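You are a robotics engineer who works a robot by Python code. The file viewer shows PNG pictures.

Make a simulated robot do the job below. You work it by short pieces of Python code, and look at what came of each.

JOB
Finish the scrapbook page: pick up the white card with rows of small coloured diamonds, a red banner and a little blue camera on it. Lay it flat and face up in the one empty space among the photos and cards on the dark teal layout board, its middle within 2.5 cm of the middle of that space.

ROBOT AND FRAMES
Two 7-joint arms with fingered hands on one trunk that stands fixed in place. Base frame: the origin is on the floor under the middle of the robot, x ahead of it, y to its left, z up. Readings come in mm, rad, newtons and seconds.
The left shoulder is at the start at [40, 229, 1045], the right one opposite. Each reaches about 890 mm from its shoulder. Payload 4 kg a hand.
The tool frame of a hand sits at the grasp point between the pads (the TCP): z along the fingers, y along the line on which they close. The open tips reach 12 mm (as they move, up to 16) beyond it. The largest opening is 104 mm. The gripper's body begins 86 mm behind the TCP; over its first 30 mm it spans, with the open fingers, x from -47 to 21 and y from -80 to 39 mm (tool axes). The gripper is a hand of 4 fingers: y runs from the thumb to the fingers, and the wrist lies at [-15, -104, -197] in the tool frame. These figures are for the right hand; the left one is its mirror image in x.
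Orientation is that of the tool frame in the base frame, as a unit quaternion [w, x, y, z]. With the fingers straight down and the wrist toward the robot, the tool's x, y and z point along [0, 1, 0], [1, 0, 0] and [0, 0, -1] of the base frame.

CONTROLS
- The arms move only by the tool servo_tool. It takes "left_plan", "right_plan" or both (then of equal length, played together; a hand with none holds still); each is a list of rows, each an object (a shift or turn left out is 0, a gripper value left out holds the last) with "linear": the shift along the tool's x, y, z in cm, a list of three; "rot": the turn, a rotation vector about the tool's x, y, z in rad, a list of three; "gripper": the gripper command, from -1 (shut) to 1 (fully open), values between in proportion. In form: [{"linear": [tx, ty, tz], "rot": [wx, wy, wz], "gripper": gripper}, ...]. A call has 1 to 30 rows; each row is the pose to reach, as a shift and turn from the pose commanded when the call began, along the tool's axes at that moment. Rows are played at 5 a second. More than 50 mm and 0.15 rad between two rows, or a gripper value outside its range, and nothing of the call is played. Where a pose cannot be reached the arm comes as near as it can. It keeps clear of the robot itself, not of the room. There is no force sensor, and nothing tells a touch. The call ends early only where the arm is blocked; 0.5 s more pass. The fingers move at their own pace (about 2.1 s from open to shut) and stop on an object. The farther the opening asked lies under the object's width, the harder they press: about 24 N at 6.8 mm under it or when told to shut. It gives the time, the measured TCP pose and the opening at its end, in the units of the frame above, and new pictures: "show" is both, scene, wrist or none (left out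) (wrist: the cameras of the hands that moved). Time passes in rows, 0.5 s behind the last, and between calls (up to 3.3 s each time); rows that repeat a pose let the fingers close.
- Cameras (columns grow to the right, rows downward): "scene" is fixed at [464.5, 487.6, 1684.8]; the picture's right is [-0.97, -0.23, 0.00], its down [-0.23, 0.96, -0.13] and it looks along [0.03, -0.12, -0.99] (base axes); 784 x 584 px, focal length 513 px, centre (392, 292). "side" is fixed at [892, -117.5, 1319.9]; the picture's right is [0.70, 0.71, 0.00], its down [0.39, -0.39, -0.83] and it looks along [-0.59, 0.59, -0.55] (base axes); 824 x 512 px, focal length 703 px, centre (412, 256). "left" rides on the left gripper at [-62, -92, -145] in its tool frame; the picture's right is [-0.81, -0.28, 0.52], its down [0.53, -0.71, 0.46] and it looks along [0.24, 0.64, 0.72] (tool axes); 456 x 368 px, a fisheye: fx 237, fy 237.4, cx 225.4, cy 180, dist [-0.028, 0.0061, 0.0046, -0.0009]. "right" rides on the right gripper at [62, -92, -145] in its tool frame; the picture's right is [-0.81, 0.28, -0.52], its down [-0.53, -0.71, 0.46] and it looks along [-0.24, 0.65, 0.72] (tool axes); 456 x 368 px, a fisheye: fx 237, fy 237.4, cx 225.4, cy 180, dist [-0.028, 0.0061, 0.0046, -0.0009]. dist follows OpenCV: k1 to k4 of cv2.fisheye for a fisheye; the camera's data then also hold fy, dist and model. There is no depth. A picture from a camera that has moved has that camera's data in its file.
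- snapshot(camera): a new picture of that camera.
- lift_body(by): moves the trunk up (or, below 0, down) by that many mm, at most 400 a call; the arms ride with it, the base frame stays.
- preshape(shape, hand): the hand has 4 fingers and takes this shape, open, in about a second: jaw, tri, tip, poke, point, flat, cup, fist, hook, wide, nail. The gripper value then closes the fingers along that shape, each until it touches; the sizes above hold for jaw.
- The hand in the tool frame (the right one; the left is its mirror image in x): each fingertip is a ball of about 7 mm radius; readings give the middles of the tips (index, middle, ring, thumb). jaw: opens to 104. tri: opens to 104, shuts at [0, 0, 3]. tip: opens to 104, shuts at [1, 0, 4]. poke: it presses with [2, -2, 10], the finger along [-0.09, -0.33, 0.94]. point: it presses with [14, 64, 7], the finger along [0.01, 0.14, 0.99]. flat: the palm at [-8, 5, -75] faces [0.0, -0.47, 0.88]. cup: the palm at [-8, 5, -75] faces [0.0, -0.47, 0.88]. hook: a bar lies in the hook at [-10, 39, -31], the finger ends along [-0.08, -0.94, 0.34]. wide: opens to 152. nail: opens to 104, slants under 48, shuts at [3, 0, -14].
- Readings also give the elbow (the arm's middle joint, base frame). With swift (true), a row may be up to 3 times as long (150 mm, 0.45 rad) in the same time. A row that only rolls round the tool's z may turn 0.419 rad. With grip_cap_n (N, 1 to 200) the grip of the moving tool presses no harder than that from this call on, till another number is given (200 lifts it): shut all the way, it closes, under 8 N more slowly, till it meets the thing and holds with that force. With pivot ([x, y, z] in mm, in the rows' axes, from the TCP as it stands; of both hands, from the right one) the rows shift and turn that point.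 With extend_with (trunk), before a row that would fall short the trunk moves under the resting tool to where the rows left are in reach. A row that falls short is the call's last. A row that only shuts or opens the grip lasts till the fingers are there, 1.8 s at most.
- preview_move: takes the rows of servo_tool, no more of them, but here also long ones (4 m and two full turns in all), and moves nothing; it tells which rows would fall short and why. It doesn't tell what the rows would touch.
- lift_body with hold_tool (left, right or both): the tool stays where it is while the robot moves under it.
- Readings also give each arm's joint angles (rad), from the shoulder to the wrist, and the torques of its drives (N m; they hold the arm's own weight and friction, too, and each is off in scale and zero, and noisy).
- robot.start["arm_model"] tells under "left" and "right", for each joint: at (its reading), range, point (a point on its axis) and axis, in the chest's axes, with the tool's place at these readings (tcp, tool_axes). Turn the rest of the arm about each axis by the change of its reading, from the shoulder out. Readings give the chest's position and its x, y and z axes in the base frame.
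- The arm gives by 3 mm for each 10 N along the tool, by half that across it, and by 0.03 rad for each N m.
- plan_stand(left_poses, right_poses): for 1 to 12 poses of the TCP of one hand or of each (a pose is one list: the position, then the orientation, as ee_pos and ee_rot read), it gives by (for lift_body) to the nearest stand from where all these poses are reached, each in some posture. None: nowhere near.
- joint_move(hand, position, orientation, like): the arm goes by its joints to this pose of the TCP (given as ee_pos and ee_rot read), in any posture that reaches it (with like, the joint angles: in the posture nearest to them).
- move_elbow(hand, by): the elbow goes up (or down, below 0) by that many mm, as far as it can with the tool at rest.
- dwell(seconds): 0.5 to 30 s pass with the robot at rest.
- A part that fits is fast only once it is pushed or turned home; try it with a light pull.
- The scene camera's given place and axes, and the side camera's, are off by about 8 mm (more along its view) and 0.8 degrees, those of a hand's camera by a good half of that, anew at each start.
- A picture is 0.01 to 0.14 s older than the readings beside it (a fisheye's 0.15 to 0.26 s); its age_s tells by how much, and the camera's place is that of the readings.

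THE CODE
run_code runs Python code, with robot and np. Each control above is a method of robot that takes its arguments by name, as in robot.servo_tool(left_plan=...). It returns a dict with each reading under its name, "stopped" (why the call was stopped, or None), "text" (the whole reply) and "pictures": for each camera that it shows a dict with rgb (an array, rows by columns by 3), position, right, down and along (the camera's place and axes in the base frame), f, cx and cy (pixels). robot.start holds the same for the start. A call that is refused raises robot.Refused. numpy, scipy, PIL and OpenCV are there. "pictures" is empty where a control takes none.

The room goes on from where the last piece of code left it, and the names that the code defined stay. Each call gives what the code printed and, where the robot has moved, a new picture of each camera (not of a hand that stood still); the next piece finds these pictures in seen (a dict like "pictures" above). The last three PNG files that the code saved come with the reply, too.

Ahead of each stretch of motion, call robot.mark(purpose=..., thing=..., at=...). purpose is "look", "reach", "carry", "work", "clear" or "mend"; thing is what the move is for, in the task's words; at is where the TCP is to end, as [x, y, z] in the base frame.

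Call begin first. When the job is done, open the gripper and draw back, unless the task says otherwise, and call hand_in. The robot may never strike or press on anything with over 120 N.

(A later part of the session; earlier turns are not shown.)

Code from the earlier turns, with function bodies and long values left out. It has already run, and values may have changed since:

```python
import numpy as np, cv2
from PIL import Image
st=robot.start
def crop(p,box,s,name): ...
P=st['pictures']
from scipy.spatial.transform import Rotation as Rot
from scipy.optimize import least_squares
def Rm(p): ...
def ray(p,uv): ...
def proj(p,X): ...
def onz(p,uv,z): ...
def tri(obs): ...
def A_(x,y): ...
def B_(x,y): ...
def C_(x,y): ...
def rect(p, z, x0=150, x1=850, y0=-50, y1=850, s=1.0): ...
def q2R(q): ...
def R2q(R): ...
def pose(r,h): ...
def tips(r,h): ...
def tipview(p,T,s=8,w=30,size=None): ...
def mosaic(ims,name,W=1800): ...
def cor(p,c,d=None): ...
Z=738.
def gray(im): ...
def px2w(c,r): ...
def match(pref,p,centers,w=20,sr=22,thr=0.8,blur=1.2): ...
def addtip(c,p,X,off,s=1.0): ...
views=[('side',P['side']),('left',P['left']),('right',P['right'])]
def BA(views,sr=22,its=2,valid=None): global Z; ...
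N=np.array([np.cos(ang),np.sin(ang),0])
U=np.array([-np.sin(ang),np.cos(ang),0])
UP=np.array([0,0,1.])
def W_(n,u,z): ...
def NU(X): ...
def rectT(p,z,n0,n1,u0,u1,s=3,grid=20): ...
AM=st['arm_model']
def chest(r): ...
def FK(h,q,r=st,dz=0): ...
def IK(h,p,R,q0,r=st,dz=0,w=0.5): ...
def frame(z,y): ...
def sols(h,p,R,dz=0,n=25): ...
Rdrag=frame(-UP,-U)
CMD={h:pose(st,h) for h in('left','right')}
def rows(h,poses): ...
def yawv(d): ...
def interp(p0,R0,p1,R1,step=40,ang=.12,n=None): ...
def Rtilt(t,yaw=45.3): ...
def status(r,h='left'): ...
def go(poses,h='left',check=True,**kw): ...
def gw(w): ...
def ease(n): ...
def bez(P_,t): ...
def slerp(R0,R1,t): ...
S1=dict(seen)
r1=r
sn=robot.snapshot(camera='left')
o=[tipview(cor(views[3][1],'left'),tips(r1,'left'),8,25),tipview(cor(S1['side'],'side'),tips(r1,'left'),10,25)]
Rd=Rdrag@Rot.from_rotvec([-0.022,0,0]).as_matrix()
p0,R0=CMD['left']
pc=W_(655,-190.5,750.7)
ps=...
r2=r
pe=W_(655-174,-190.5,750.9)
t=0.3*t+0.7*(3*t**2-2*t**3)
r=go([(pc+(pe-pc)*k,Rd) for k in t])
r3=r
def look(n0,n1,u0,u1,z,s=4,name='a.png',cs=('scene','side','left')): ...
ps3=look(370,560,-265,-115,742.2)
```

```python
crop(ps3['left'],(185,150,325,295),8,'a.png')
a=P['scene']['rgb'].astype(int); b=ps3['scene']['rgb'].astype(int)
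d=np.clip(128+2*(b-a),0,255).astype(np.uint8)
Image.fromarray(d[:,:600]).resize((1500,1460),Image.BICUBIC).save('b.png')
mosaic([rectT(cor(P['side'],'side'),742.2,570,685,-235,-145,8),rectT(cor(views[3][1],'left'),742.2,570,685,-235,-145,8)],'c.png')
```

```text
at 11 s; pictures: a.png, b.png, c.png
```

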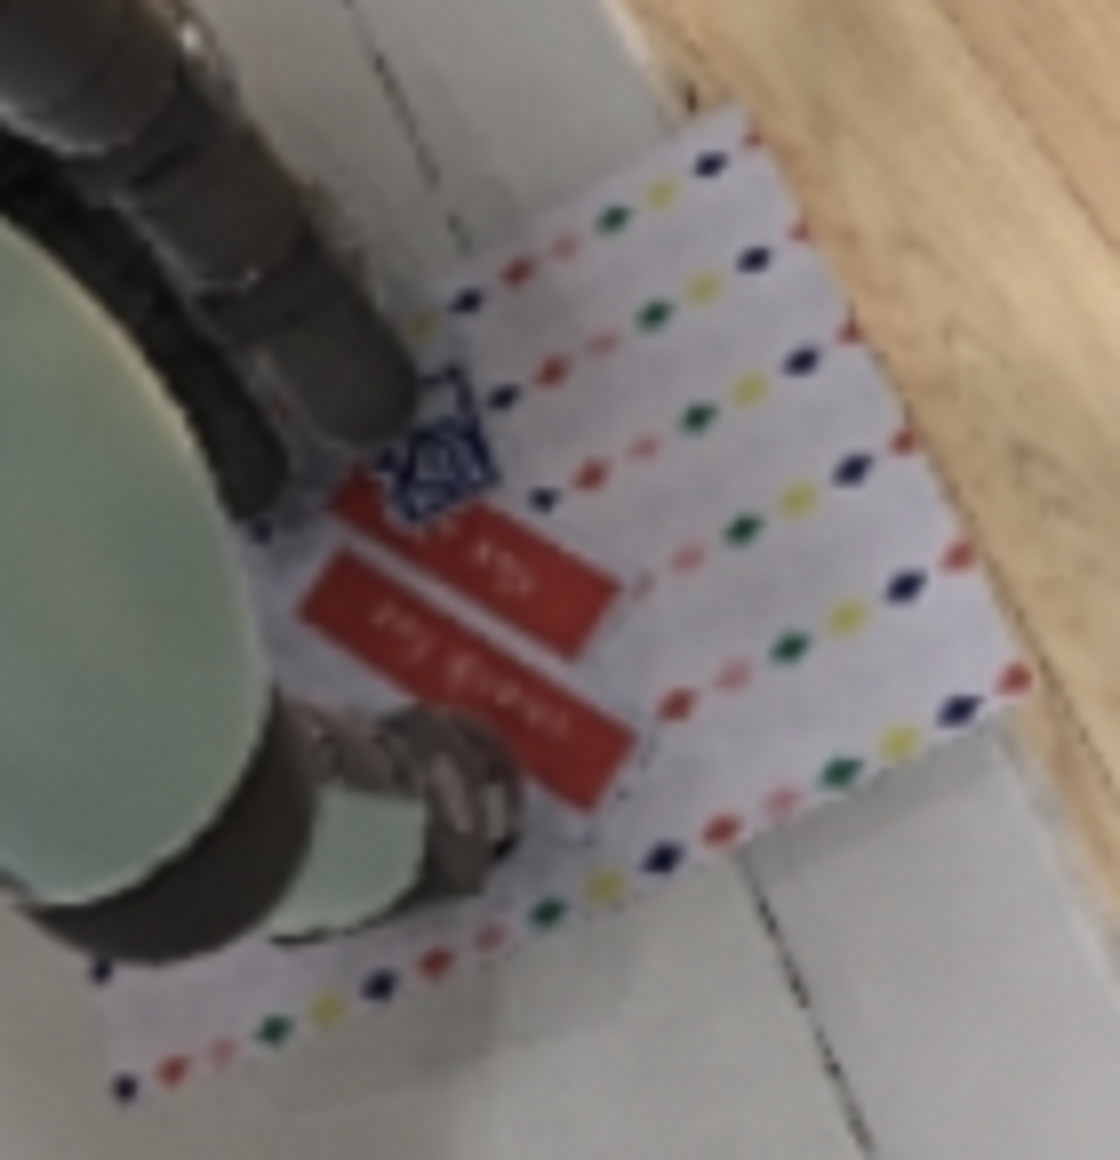

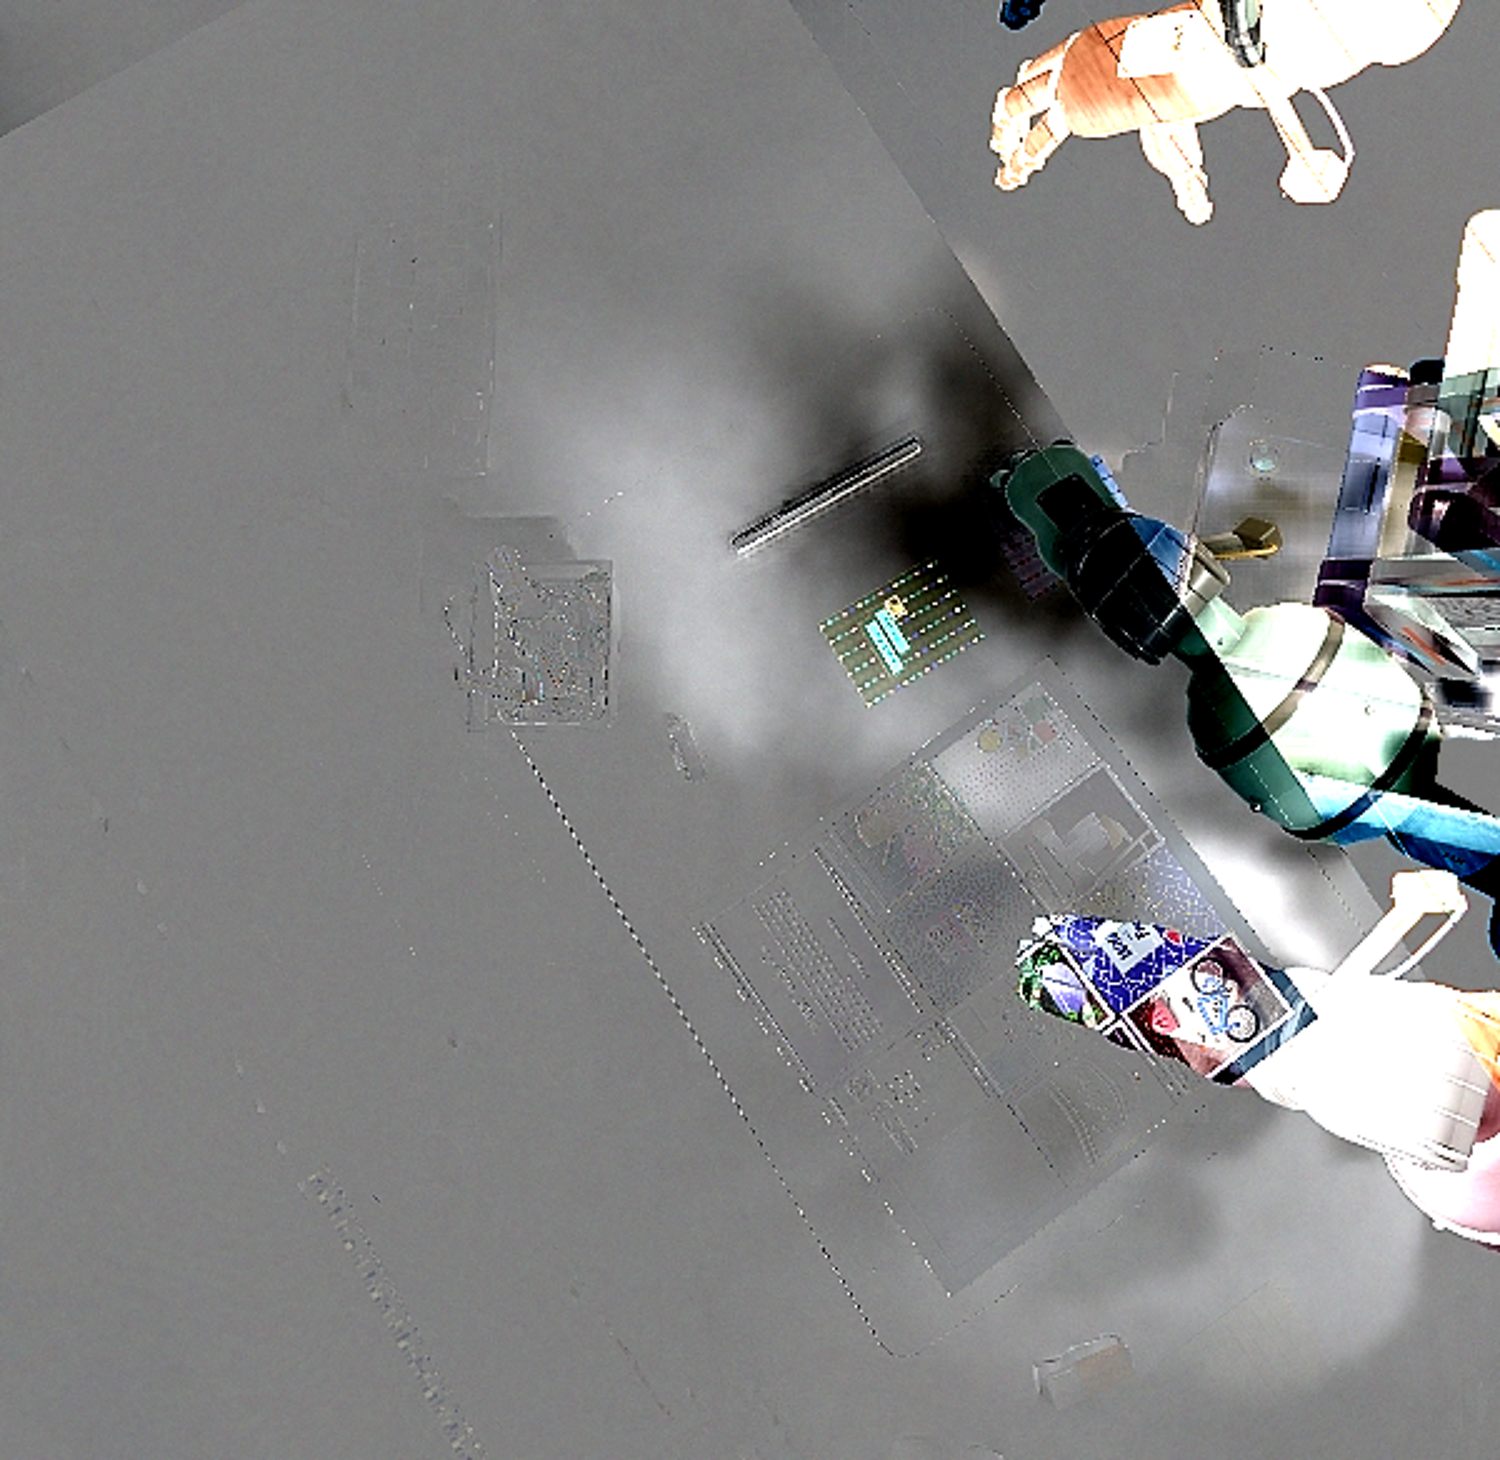

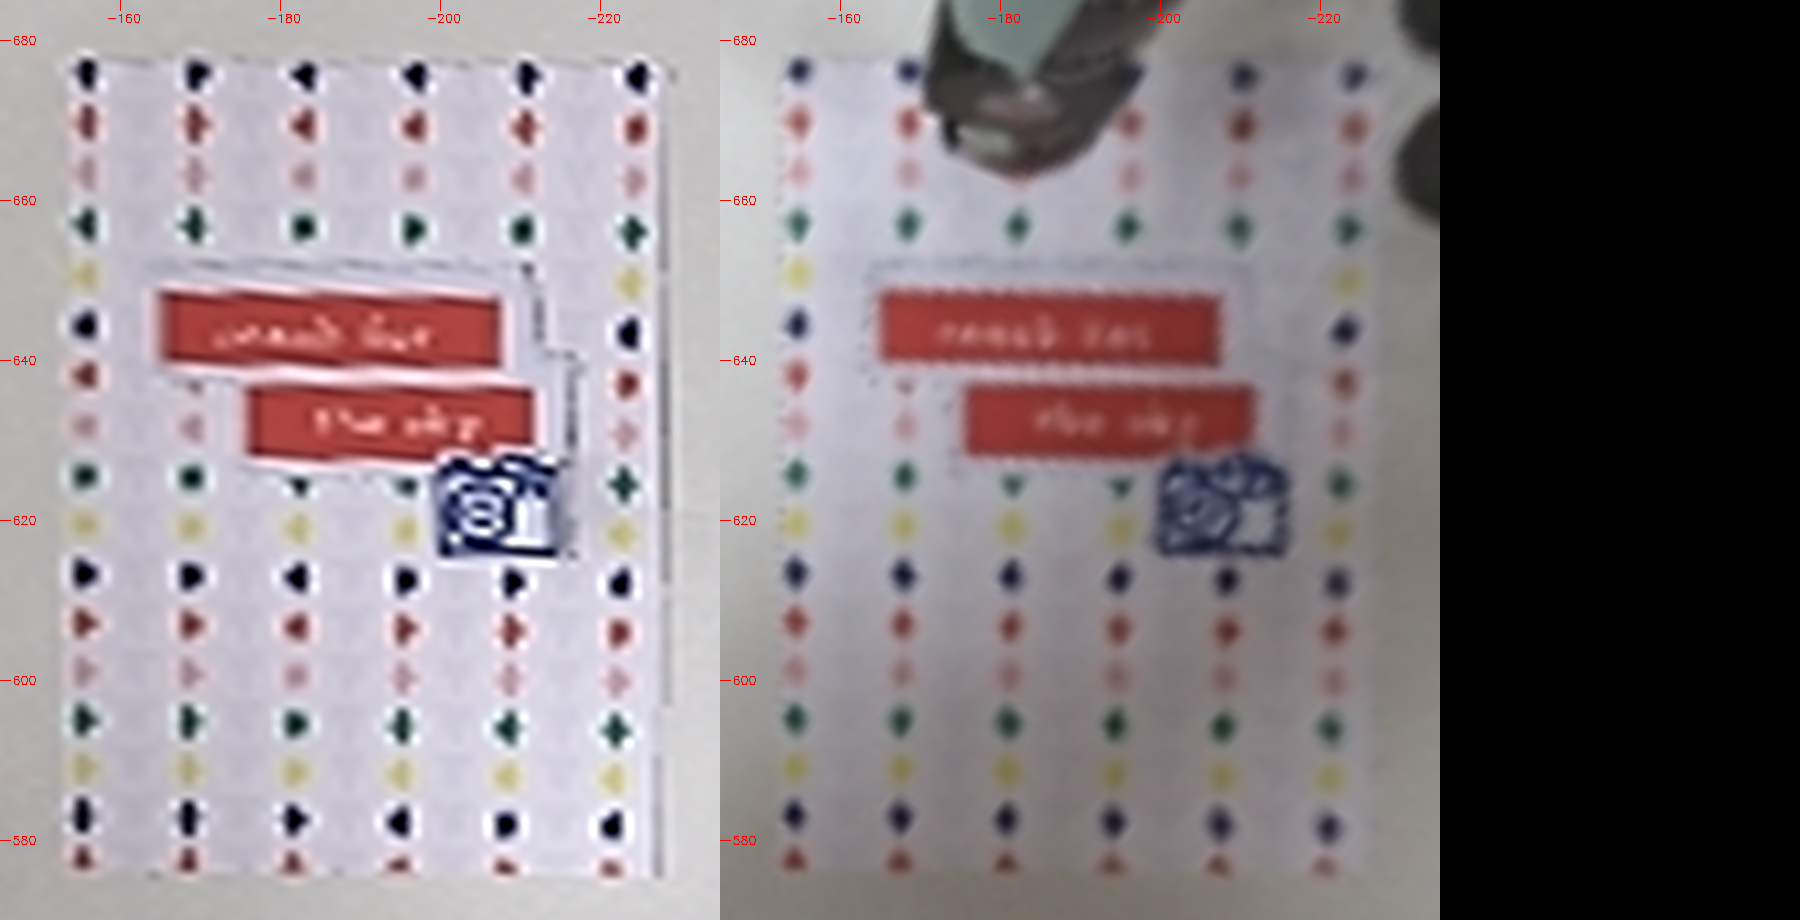

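```python
# card template from the hover picture, in card coordinates (a: along n, b: along u), 4 px/mm
ZC=742.2
pt=cor(views[3][1],'left')
def darkdots(p,z,n0,n1,u0,u1,s=8):
    im=rectT(p,z,n0,n1,u0,u1,s,grid=0).astype(np.float32)
    g=im[...,0]; g=g/cv2.GaussianBlur(g,(0,0),4*s)
    from scipy import ndimage as nd
    lab,k=nd.label(g<0.62); out=[]
    for i in range(1,k+1):
        m=lab==i; a=m.sum()/s/s
        if 1.5<a<16:
            w=(0.8-g)*m; y,x=nd.center_of_mass(w); out.append((n1-y/s,u1-x/s))
    return np.array(out)
D0=darkdots(pt,ZC,570,685,-235,-145); print(D0.round(1).tolist())
D3=darkdots(cor(ps3['left'],'left'),ZC,420,540,-240,-145); print(D3.round(1).tolist())
mosaic([rectT(cor(ps3['left'],'left'),ZC+.5,425,540,-240,-145,8,grid=10),rectT(cor(ps3['side'],'side'),ZC+.5,425,540,-240,-145,8,grid=10)],'a.png')
im,o=tipview(cor(ps3['left'],'left'),tips(r3,'left'),10,25); Image.fromarray(im).save('b.png')
crop(ps3['side'],(295,380,425,490),10,'c.png')
```

```text
[[676.3, -154.9], [676.1, -168.6], [676.2, -179.0], [675.5, -210.4], [675.4, -224.4], [657.0, -154.8], [657.0, -168.5], [656.7, -182.2], [656.6, -195.9], [656.5, -209.9], [656.3, -223.6], [644.4, -154.6], [643.6, -223.1], [625.6, -213.0], [625.8, -154.5], [625.7, -203.6], [626.4, -208.1], [625.5, -168.0], [624.4, -222.5], [624.4, -181.5], [624.1, -195.1], [621.3, -201.1], [617.0, -204.9], [616.4, -213.2], [613.4, -154.4], [613.2, -167.9], [613.1, -181.3], [612.7, -194.9], [612.4, -208.4], [612.0, -222.1], [595.2, -154.3], [594.8, -167.6], [594.6, -181.1], [594.4, -194.3], [594.1, -207.8], [593.9, -221.3], [583.2, -154.2], [582.8, -167.5], [582.7, -180.7], [582.3, -194.2], [581.9, -207.5], [581.5, -221.0]]
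[[530.9, -159.9], [530.1, -173.7], [511.9, -159.0], [506.5, -166.9], [502.7, -177.7], [499.3, -158.4], [488.5, -183.1], [482.6, -165.7], [480.5, -157.6], [480.5, -173.3], [480.0, -212.0], [479.4, -204.8], [477.0, -210.4], [474.5, -219.9], [474.4, -204.5], [470.1, -207.4], [469.4, -217.1], [468.3, -157.1], [469.2, -213.8], [465.6, -197.6], [465.3, -211.0], [464.7, -224.5], [450.1, -156.2], [449.4, -169.5], [448.6, -182.9], [447.7, -196.4], [446.9, -209.8], [446.1, -223.4], [438.1, -155.7], [437.3, -168.9], [436.6, -182.2], [435.9, -195.5], [435.1, -208.9], [434.3, -222.4]]
at 11 s; pictures: a.png, b.png, c.png
```

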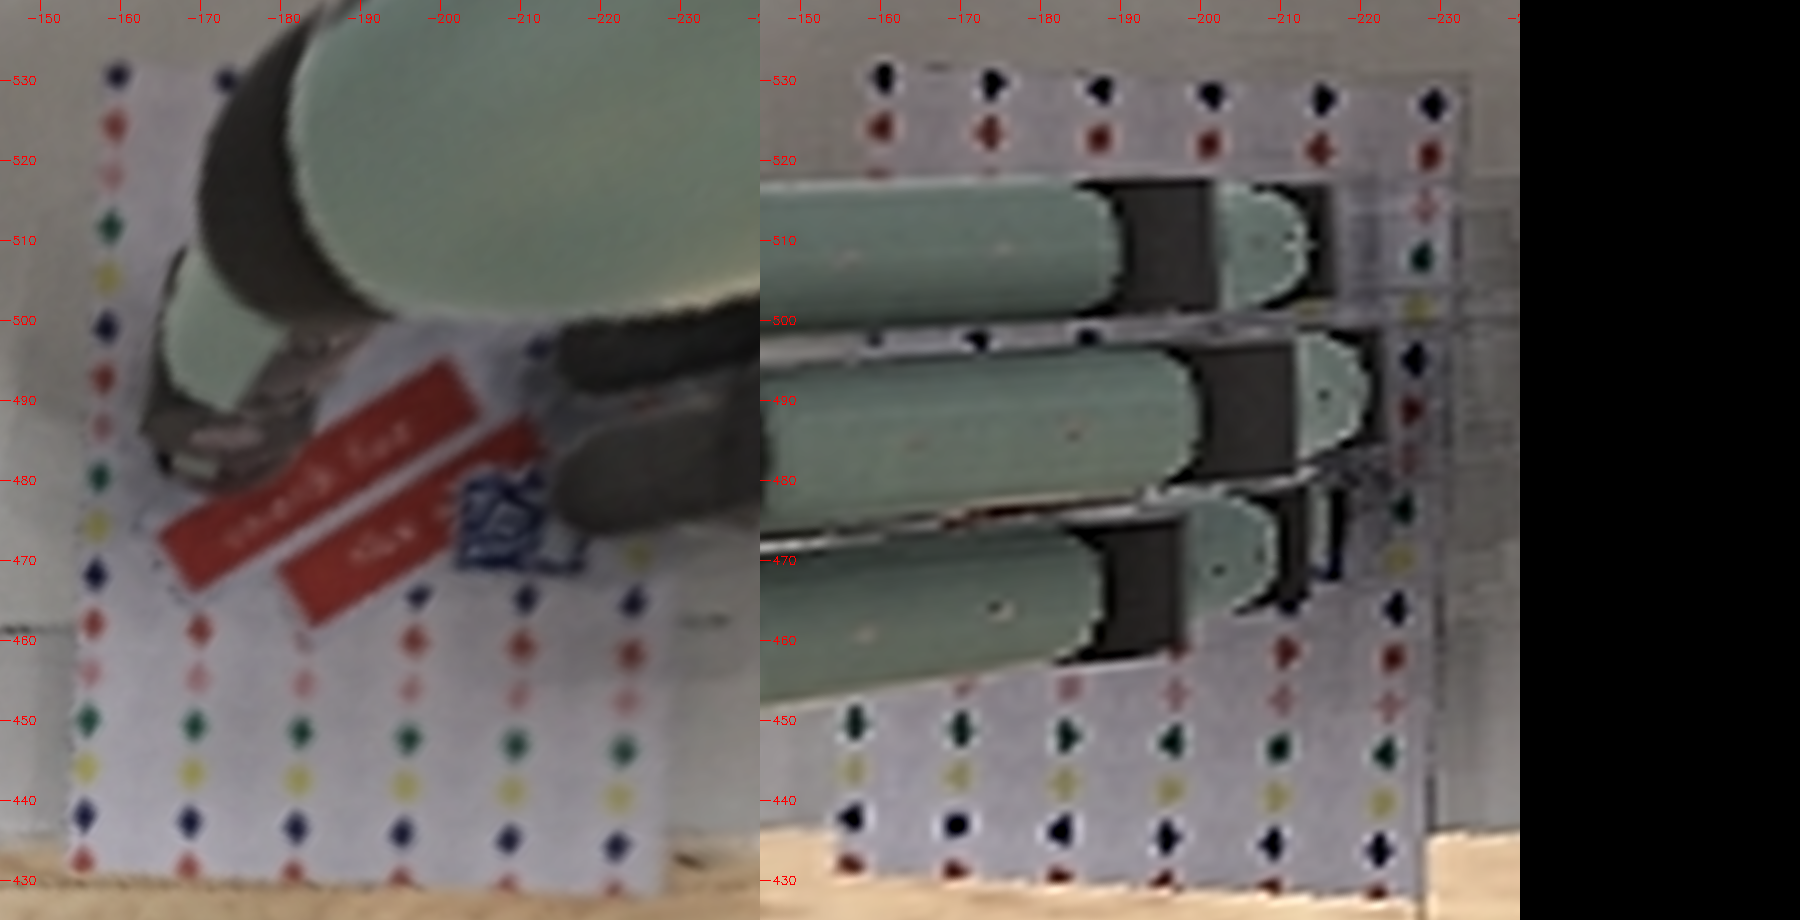

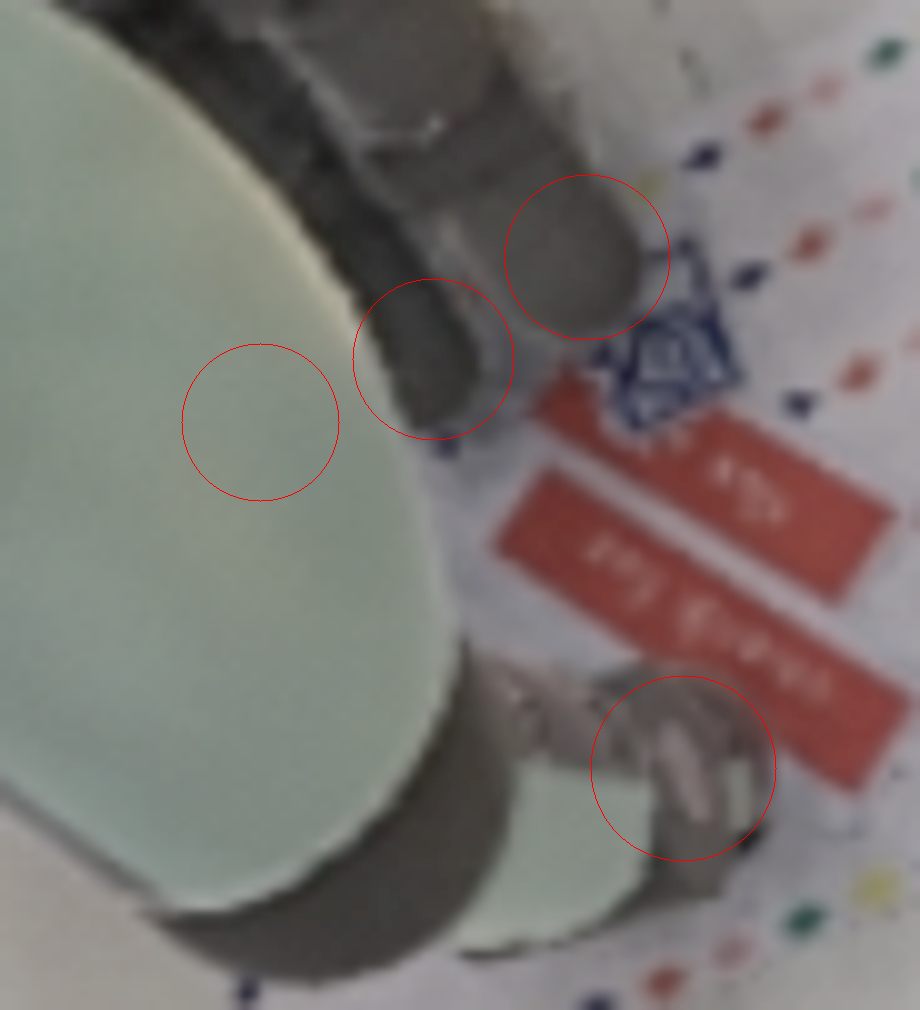

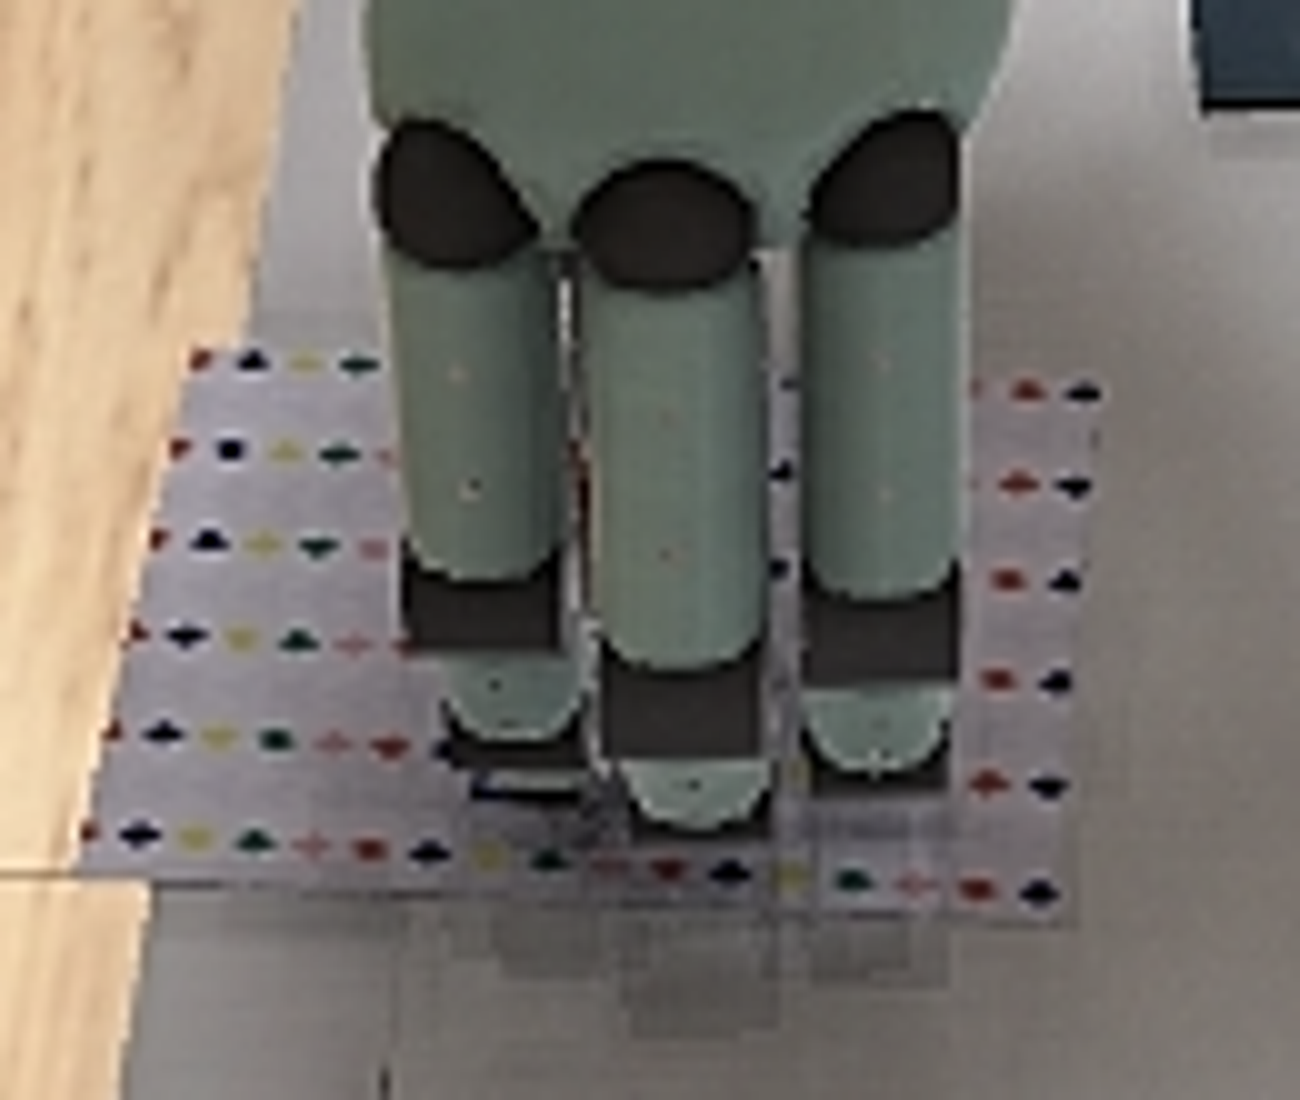

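```python
def pair(D0,D,guess,tol=1.5):
    a,t=guess; R=np.array([[np.cos(a),-np.sin(a)],[np.sin(a),np.cos(a)]]); Q=D0@R.T+t
    d=np.linalg.norm(Q[:,None]-D[None],axis=2); j=d.argmin(1); i=np.where(d.min(1)<tol)[0]; return i,j[i]
keep=[i for i,d in enumerate(D0) if not(614<d[0]<630 and -217<d[1]<-170) and not abs(d[1]+179)<.5]
T0=D0[keep]
a=np.radians(-2.16); R_=np.array([[np.cos(a),-np.sin(a)],[np.sin(a),np.cos(a)]])
i,j=pair(T0,D3,(a,np.array([438.1,-155.7])-R_@np.array([583.2,-154.2]))); print(len(i))
p3=cor(ps3['left'],'left'); uv=proj(p3,np.array([W_(*d,ZC) for d in D3[j]]))
def res(x):
    X=np.c_[T0[i]-[626,-190],np.zeros(len(i))]@Rot.from_rotvec(x[3:]).as_matrix().T+x[:3]
    return (proj(p3,X[:,:1]*N+X[:,1:2]*U+X[:,2:]*UP)-uv).ravel()
s=least_squares(res,[480,-193,ZC,0,0,a]); print(s.x.round(4),np.abs(s.fun).mean())
Rc=Rot.from_rotvec(s.x[3:]).as_matrix()
print('tips in card frame',((NU(tips(r3,'left'))-s.x[:3])@Rc).round(2))
A=views[3][1]['rgb'][150:290,170:280]; B=ps3['left']['rgb'][150:290,170:280]
up=lambda im:(255*(cv2.resize(im,None,fx=8,fy=8,interpolation=cv2.INTER_CUBIC)/255.)**.6).astype(np.uint8)
A,B=up(A),up(B)
for im in(A,B):
    for k in range(0,1120,80): cv2.line(im,(0,k),(880,k),(255,255,0),1); cv2.line(im,(k,0),(k,1120),(255,255,0),1)
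mosaic([A,B],'a.png')
```

```text
21
[ 4.796104e+02 -1.932452e+02  7.419595e+02 -5.400000e-03 -8.000000e-04
 -3.760000e-02] 0.12677190329343632
tips in card frame [[ -3.47 -22.51   8.54]
 [ 12.81 -21.47   8.44]
 [ 29.17 -22.59  11.57]
 [  1.62  23.7    9.25]]
at 11 s; pictures: a.png
```

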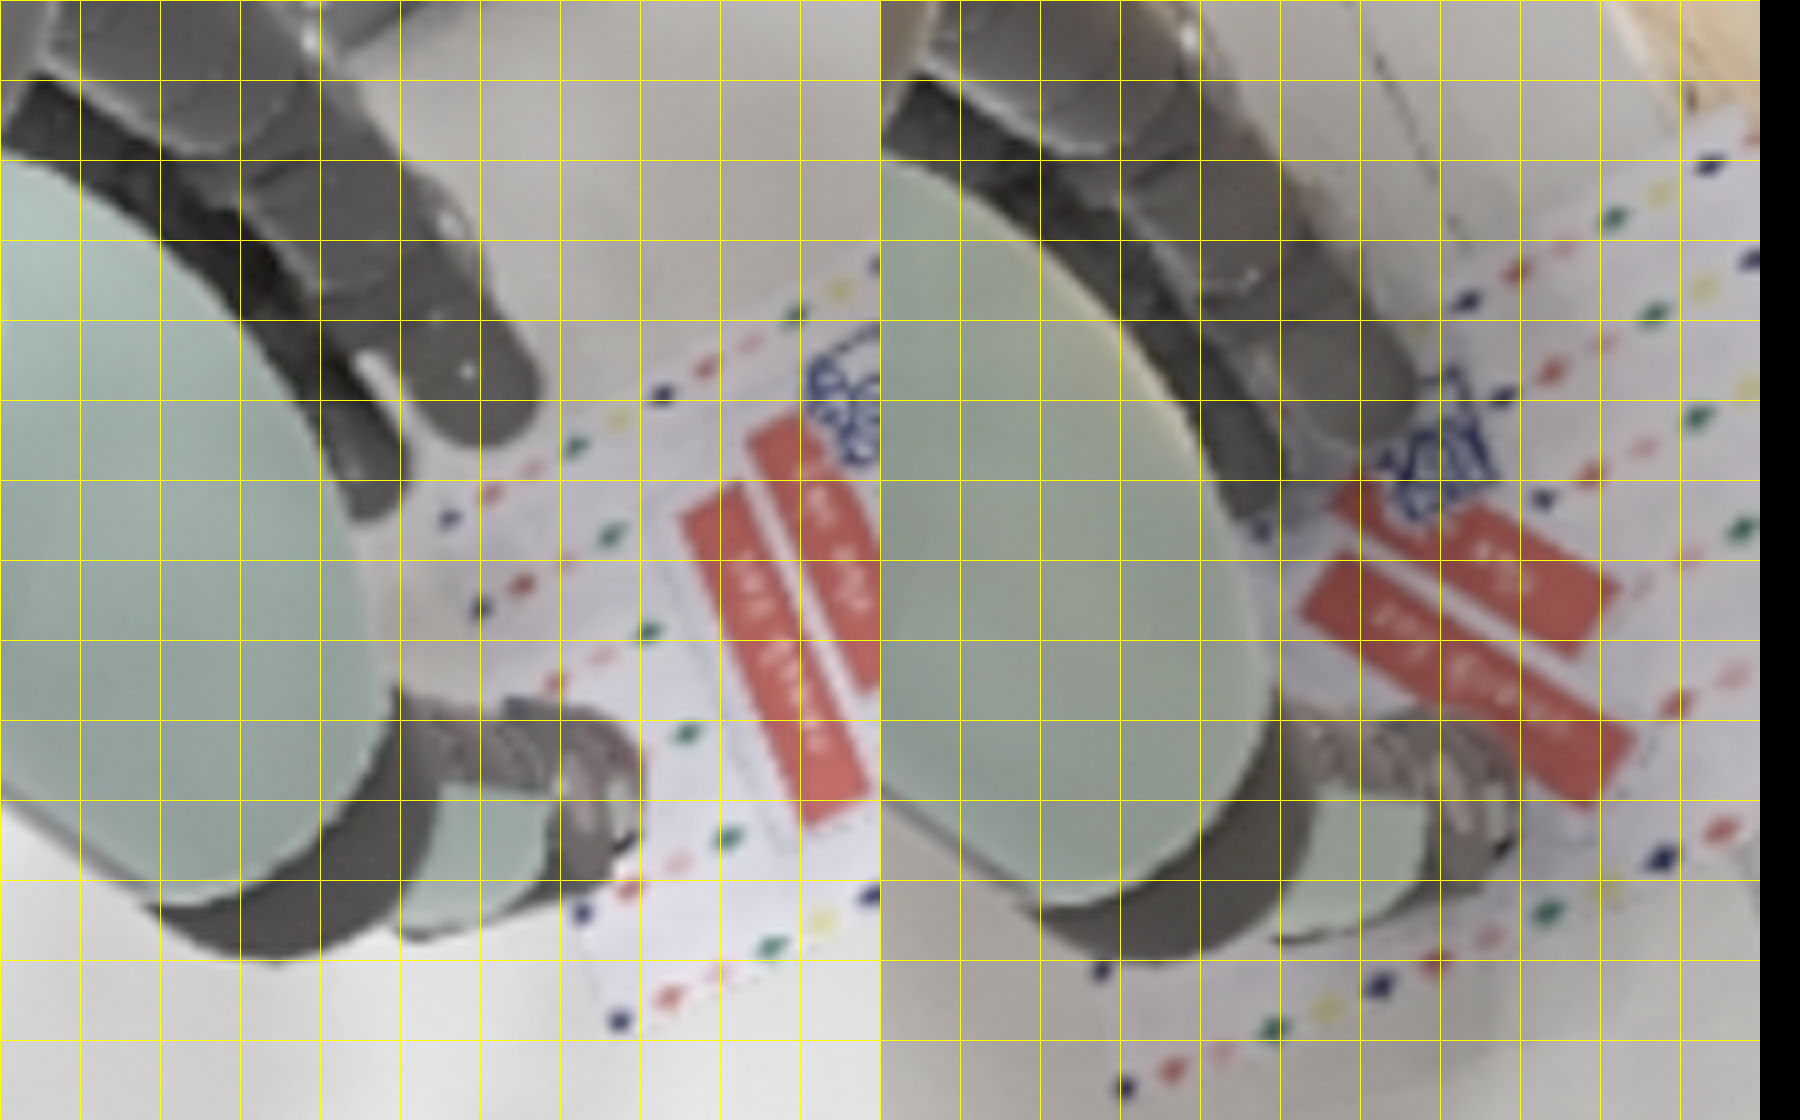

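```python
def FKfull(h,q,r):
    m=AM[h]; R=np.eye(3); t=np.zeros(3); pts=[]; axs=[]; Ts=[]
    cp,cR=chest(r)
    for i in range(7):
        a=np.array(m['axis'][i]); a=a/np.linalg.norm(a); p0=np.array(m['point'][i])
        pts.append(cp+cR@(R@p0+t)); axs.append(cR@R@a)
        Ri=Rot.from_rotvec(a*(q[i]-m['at'][i])).as_matrix(); t=R@(p0-Ri@p0)+t; R=R@Ri
    return np.array(pts),np.array(axs)
def jac(h,r,X,upto=7):
    pts,axs=FKfull(h,r[h+'_joint angles'],r); J=np.cross(axs,X-pts).T/1000; J[:,upto:]=0; return J
def reg(h,r):
    pts,axs=FKfull(h,r[h+'_joint angles'],r); p,R=pose(r,h)
    L=[(pts[2],2),(pts[3],3),(pts[4],4),(pts[5],5),(pts[5]+.55*(p-pts[5]),7)]
    return np.stack([jac(h,r,X,k)[2]*9.81 for X,k in L],1)
rl=dict(st); rl.update({'left_joint angles':[-0.361,0.766,0.759,2.157,1.019,-1.477,-0.028],'left_joint torques':[3.72,13.92,7.74,2.78,0.04,0.38,0.15],'chest position':[15.6,-1.1,1193.7]})
free=[('left',st),('left',rl),('left',r1),('right',st),('right',r1)]
A=np.vstack([reg(h,r) for h,r in free]); b=np.concatenate([r[h+'_joint torques'] for h,r in free])
from scipy.optimize import nnls
mm,_=nnls(A,b); print(mm.round(2)); print((b-A@mm).reshape(-1,7).round(2))
base=np.array(r1['left_joint torques'])-reg('left',r1)@mm
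for r in(r2,r3):
    e=np.array(r['left_joint torques'])-reg('left',r)@mm-base
    J=jac('left',r,pose(r,'left')[0]); w=np.array([1,1,1,1,3,3,3])
    F=-np.linalg.lstsq(J.T*w[:,None],e*w,rcond=None)[0]; print(e.round(2),'F on hand (n,u,z)',NU(F).round(1),(e+J.T@F).round(2))
```

```text
[0.   2.96 0.   1.54 0.82]
[[-0.3   0.06  1.87 -0.6  -0.08 -0.09  0.11]
 [ 0.08  0.82  1.65 -1.17 -0.02 -0.14  0.11]
 [-0.96  0.64  1.55 -1.58  0.11 -0.02  0.09]
 [-0.59 -0.63  0.26  0.72  0.03  0.12  0.14]
 [-0.35 -0.58  0.46  0.66 -0.    0.08  0.18]]
[-3.01 -2.07 -2.4  -2.15 -0.54 -0.2   0.02] F on hand (n,u,z) [-0.7  2.8  8.3] [ 0.5  -0.24 -0.23 -0.18 -0.11 -0.09  0.07]
[-2.91 -1.24 -2.6  -1.95 -0.02 -0.66  0.12] F on hand (n,u,z) [1.4 1.9 7.6] [ 0.25 -0.26 -0.12  0.09 -0.09 -0.08  0.1 ]
at 11 s; pictures: none, as the robot has not moved
```

```python
def Rz(d): return Rot.from_rotvec([0,0,np.radians(d)]).as_matrix()
Rth=Rdrag@Rot.from_rotvec([-0.10,0,0]).as_matrix()
th=np.array([0,-51.5,2.5])
def at_thumb(X,R): return X-R@th
Rb0=Rz(12)@Rth
hov=at_thumb(W_(472.4,-172.1,760),Rb0)
robot.mark(purpose='mend',thing='red banner on the card',at=hov.tolist())
p0,R0=CMD['left']
ps=[(p0+UP*6,R0,gw(30)),(p0+UP*16,R0,gw(30))]
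for t in ease(6): ps.append((bez([p0+UP*16,(p0+hov)/2+UP*18,hov],t),slerp(R0,Rb0,t),gw(90)))
r=go(ps); r4=r
ps4=look(400,550,-265,-115,742.2)
```

```text
t 12.8 stopped None | tcp nu [ 481.9 -221.   766.9] meas-cmd [-1.06  0.96 -0.73] rot [-0.0029  0.0049 -0.004 ] w 90.8
 q [0.106, 0.48, -0.278, 1.941, 0.627, -1.126, -0.159] elbow [99.9, 380.9, 891.3] chest [15.8, -0.1, 1195.7]
 tau [9.48, 5.48, 5.72, 5.76, -0.01, 0.48, 0.2]
 tips tool [[-5.5, 52.6, 3.8], [11.1, 52.0, 4.7], [27.9, 52.6, -0.4], [0.3, -53.0, 3.3]]
 tips nu [[487.3, -273.8, 768.3], [503.5, -269.9, 767.2], [520.0, -266.5, 772.3], [471.5, -169.6, 758.5]]
at 13 s; pictures: scene, left, side, a.png
```

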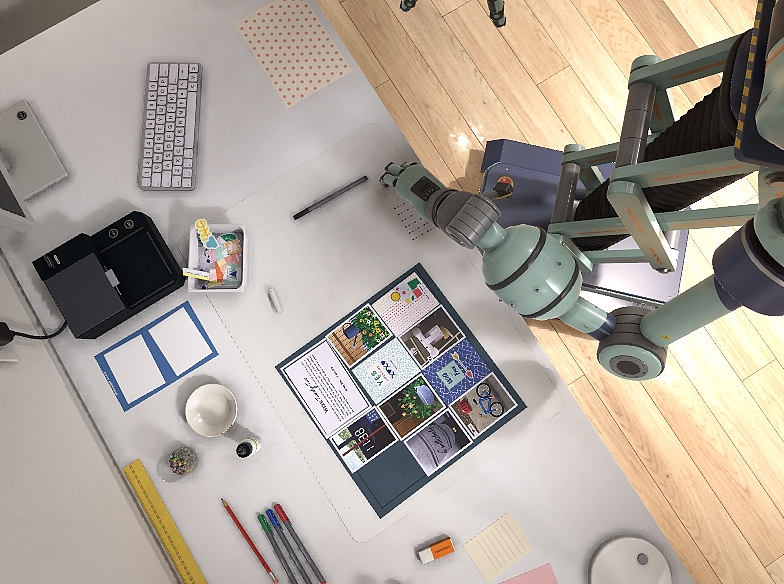

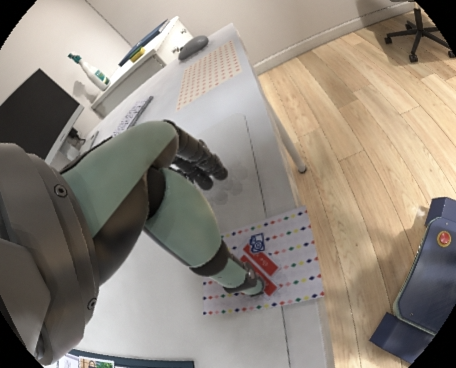

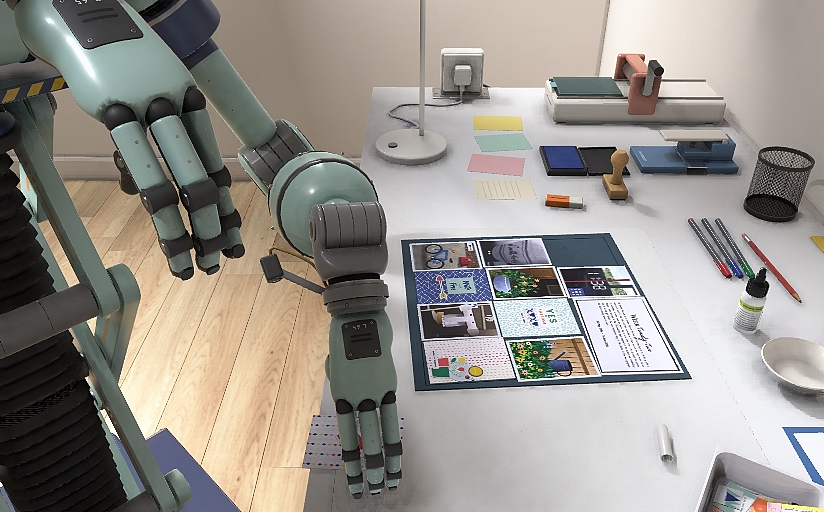

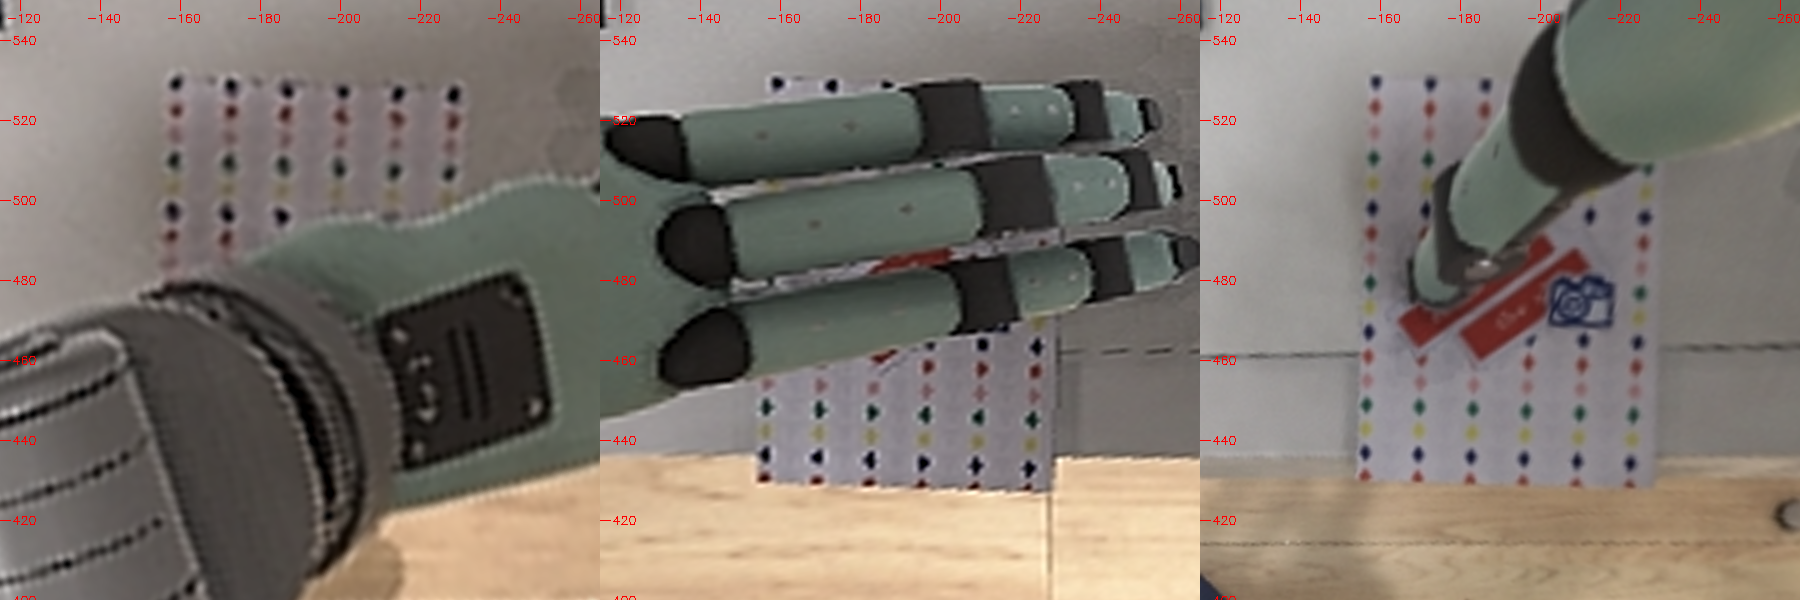

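```python
TS=6; n0T,n1T,u0T,u1T=572,681,-231,-149
TEMP=rectT(pt,ZC,n0T,n1T,u0T,u1T,TS,grid=0)
CC=np.array([626.3,-190.0])   # card centre in the template
def R2(a): return np.array([[np.cos(a),-np.sin(a)],[np.sin(a),np.cos(a)]])
def cardfit(p,c,a,z=ZC,tol=3,full=False):
    D=darkdots(p,z,c[0]-65,c[0]+65,c[1]-55,c[1]+55)
    for tl in(tol,tol,1.2):
        i,j=pair(T0-CC,D,(a,np.array(c)),tl)
        s=least_squares(lambda x:((T0[i]-CC)@R2(x[2]).T+x[:2]-D[j]).ravel(),[*c,a],loss='soft_l1',f_scale=.3); c,a=s.x[:2],s.x[2]
    print('card centre',c.round(1),'turn',np.degrees(a).round(1),'n',len(i),'res',np.abs(s.fun).mean().round(2))
    uv=proj(p,np.array([W_(*d,z) for d in D[j]]))
    def res(x):
        X=np.c_[T0[i]-CC,np.zeros(len(i))]@Rot.from_rotvec(x[3:]).as_matrix().T+x[:3]
        return (proj(p,X[:,:1]*N+X[:,1:2]*U+X[:,2:]*UP)-uv).ravel()
    s=least_squares(res,[*c,z,0,0,a],loss='soft_l1',f_scale=.3); print('  6dof',s.x.round(3),np.abs(s.fun).mean().round(2))
    return c,a
def cardview(p,c,a,z=ZC,s=8):
    A,B=np.meshgrid(55-np.arange(110*s)/s,42-np.arange(84*s)/s,indexing='ij')
    Q=np.c_[A.ravel(),B.ravel()]@R2(a).T+c; W=Q[:,:1]*N+Q[:,1:]*U+z*UP
    uv=proj(p,W).astype(np.float32); im=cv2.remap(p['rgb'],uv[:,0].reshape(A.shape),uv[:,1].reshape(A.shape),cv2.INTER_CUBIC).copy()
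    for v in range(-50,51,10):
        y=int((55-v)*s); cv2.line(im,(0,y),(10,y),(255,0,0),1); cv2.putText(im,'%d'%v,(12,y+4),0,.4,(255,0,0),1)
        x=int((42-v)*s); cv2.line(im,(x,0),(x,10),(255,0,0),1); cv2.putText(im,'%d'%v,(x-10,22),0,.4,(255,0,0),1)
    return im
p4=cor(ps4['left'],'left')
c4,a4=cardfit(p4,(479.5,-193),np.radians(-2))
mosaic([cardview(pt,CC,0,ZC+.3),cardview(p4,c4,a4,ZC+.3)],'a.png')
```

```text
card centre [ 479.2 -192.8] turn -1.2 n 25 res 0.15
  6dof [ 4.79543e+02 -1.93086e+02  7.41333e+02 -1.00000e-03 -2.00000e-03
 -2.10000e-02] 0.11
at 13 s; pictures: a.png
```

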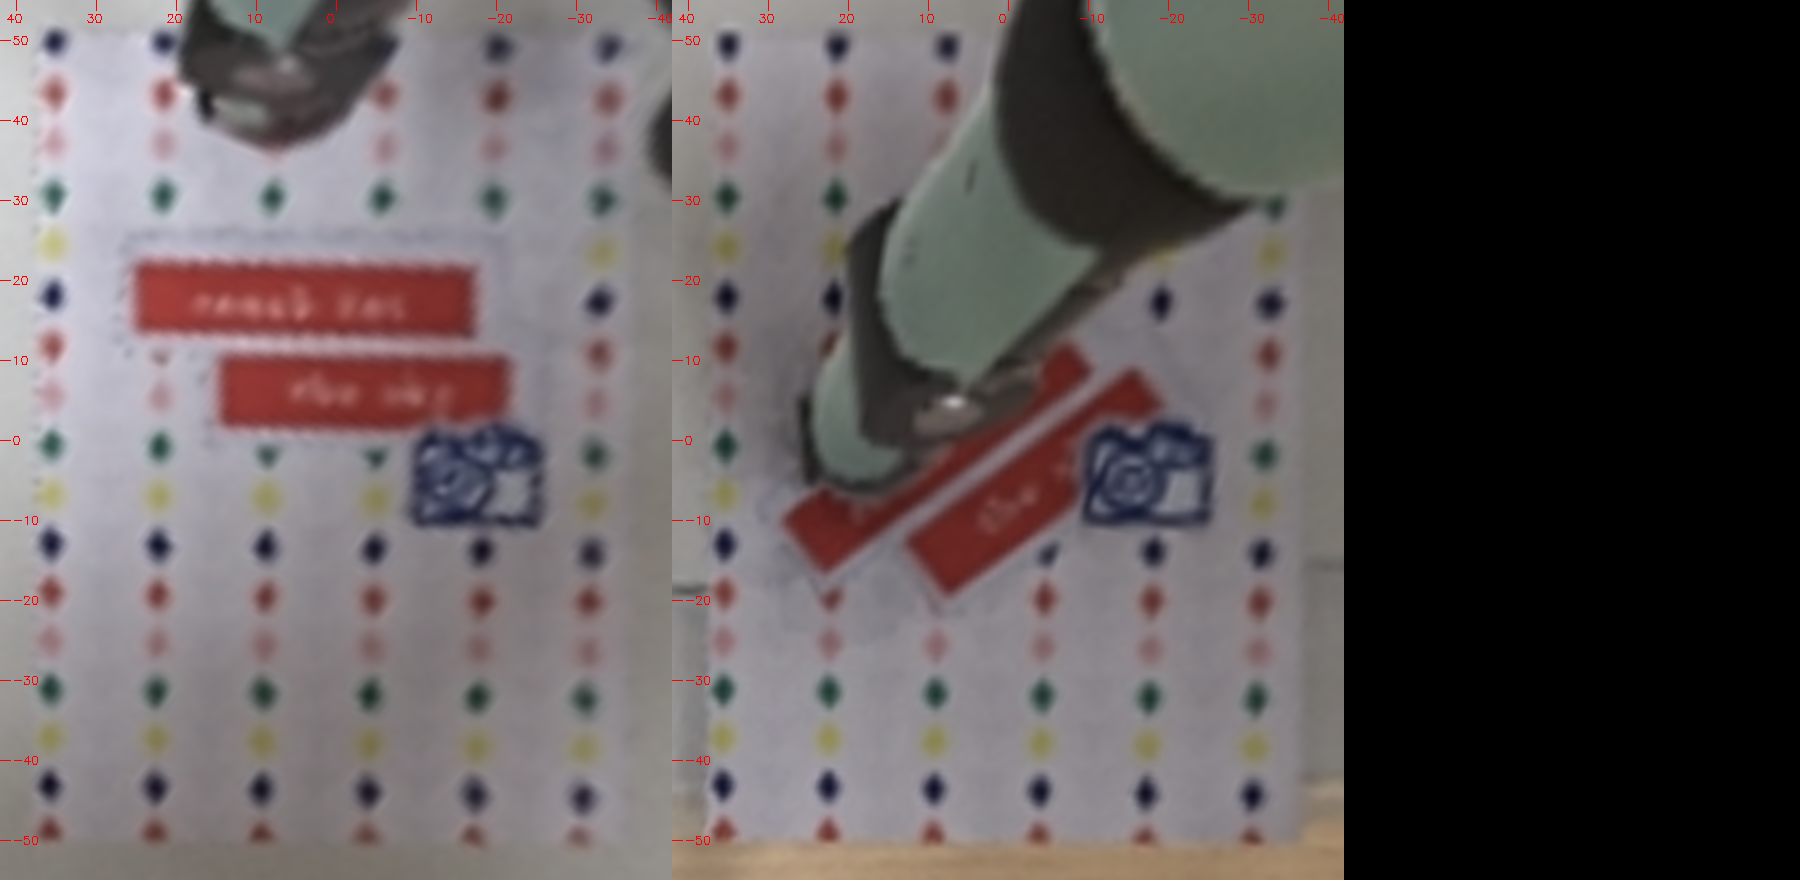

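```python
th=np.array([0.3,-53,3.0]); piv=np.array([480.9,-213.5]); b0=np.array([469.9,-172.2]); bias=np.array([-.7,.7])
def arc(d,z): 
    q=piv+R2(np.radians(-d))@(b0-piv)-bias; R=Rz(12-d*.9)@Rth
    return (at_thumb(W_(q[0],q[1],z),R),R)
zp=749.1
ps=[arc(0,753),arc(0,750.5),arc(0,zp)]+[arc(38*t,zp) for t in ease(9)]
robot.mark(purpose='mend',thing='red banner on the card',at=ps[-1][0].tolist())
r=go(ps); r5=r
def force(r):
    e=np.array(r['left_joint torques'])-reg('left',r)@mm-base
    J=jac('left',r,pose(r,'left')[0]); w=np.array([1,1,1,1,3,3,3])
    return NU(-np.linalg.lstsq(J.T*w[:,None],e*w,rcond=None)[0]).round(1)
print(force(r4),force(r5))
ps5=look(400,550,-265,-115,742.2)
p5=cor(ps5['left'],'left'); c5,a5=cardfit(p5,c4,a4)
mosaic([cardview(pt,CC,0,ZC+.3),cardview(p5,c5,a5,ZC+.3)],'b.png')
```

```text
t 16.2 stopped None | tcp nu [ 478.  -222.9  755.8] meas-cmd [-0.22  0.41 -1.58] rot [-0.0012  0.0058 -0.0024] w 90.8
 q [0.3, 0.597, -0.412, 1.695, 1.192, -1.178, -0.824] elbow [150.8, 413.2, 925.2] chest [15.8, -0.2, 1195.8]
 tau [12.47, 6.18, 6.62, 4.13, 0.41, 0.19, 0.2]
 tips tool [[-5.5, 52.6, 3.8], [11.1, 52.0, 4.7], [27.9, 52.6, -0.4], [0.3, -53.0, 3.3]]
 tips nu [[452.9, -269.6, 757.2], [468.5, -275.4, 756.2], [484.0, -281.9, 761.2], [498.2, -174.5, 747.3]]
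[-0.1 -0.6 -0.6] [0.2 0.5 0.8]
card centre [ 481.1 -193.8] turn -1.8 n 10 res 0.27
  6dof [ 4.81115e+02 -1.94954e+02  7.39938e+02 -7.00000e-03  6.00000e-03
 -3.20000e-02] 0.07
at 16 s; pictures: scene, left, side, a.png, b.png
```

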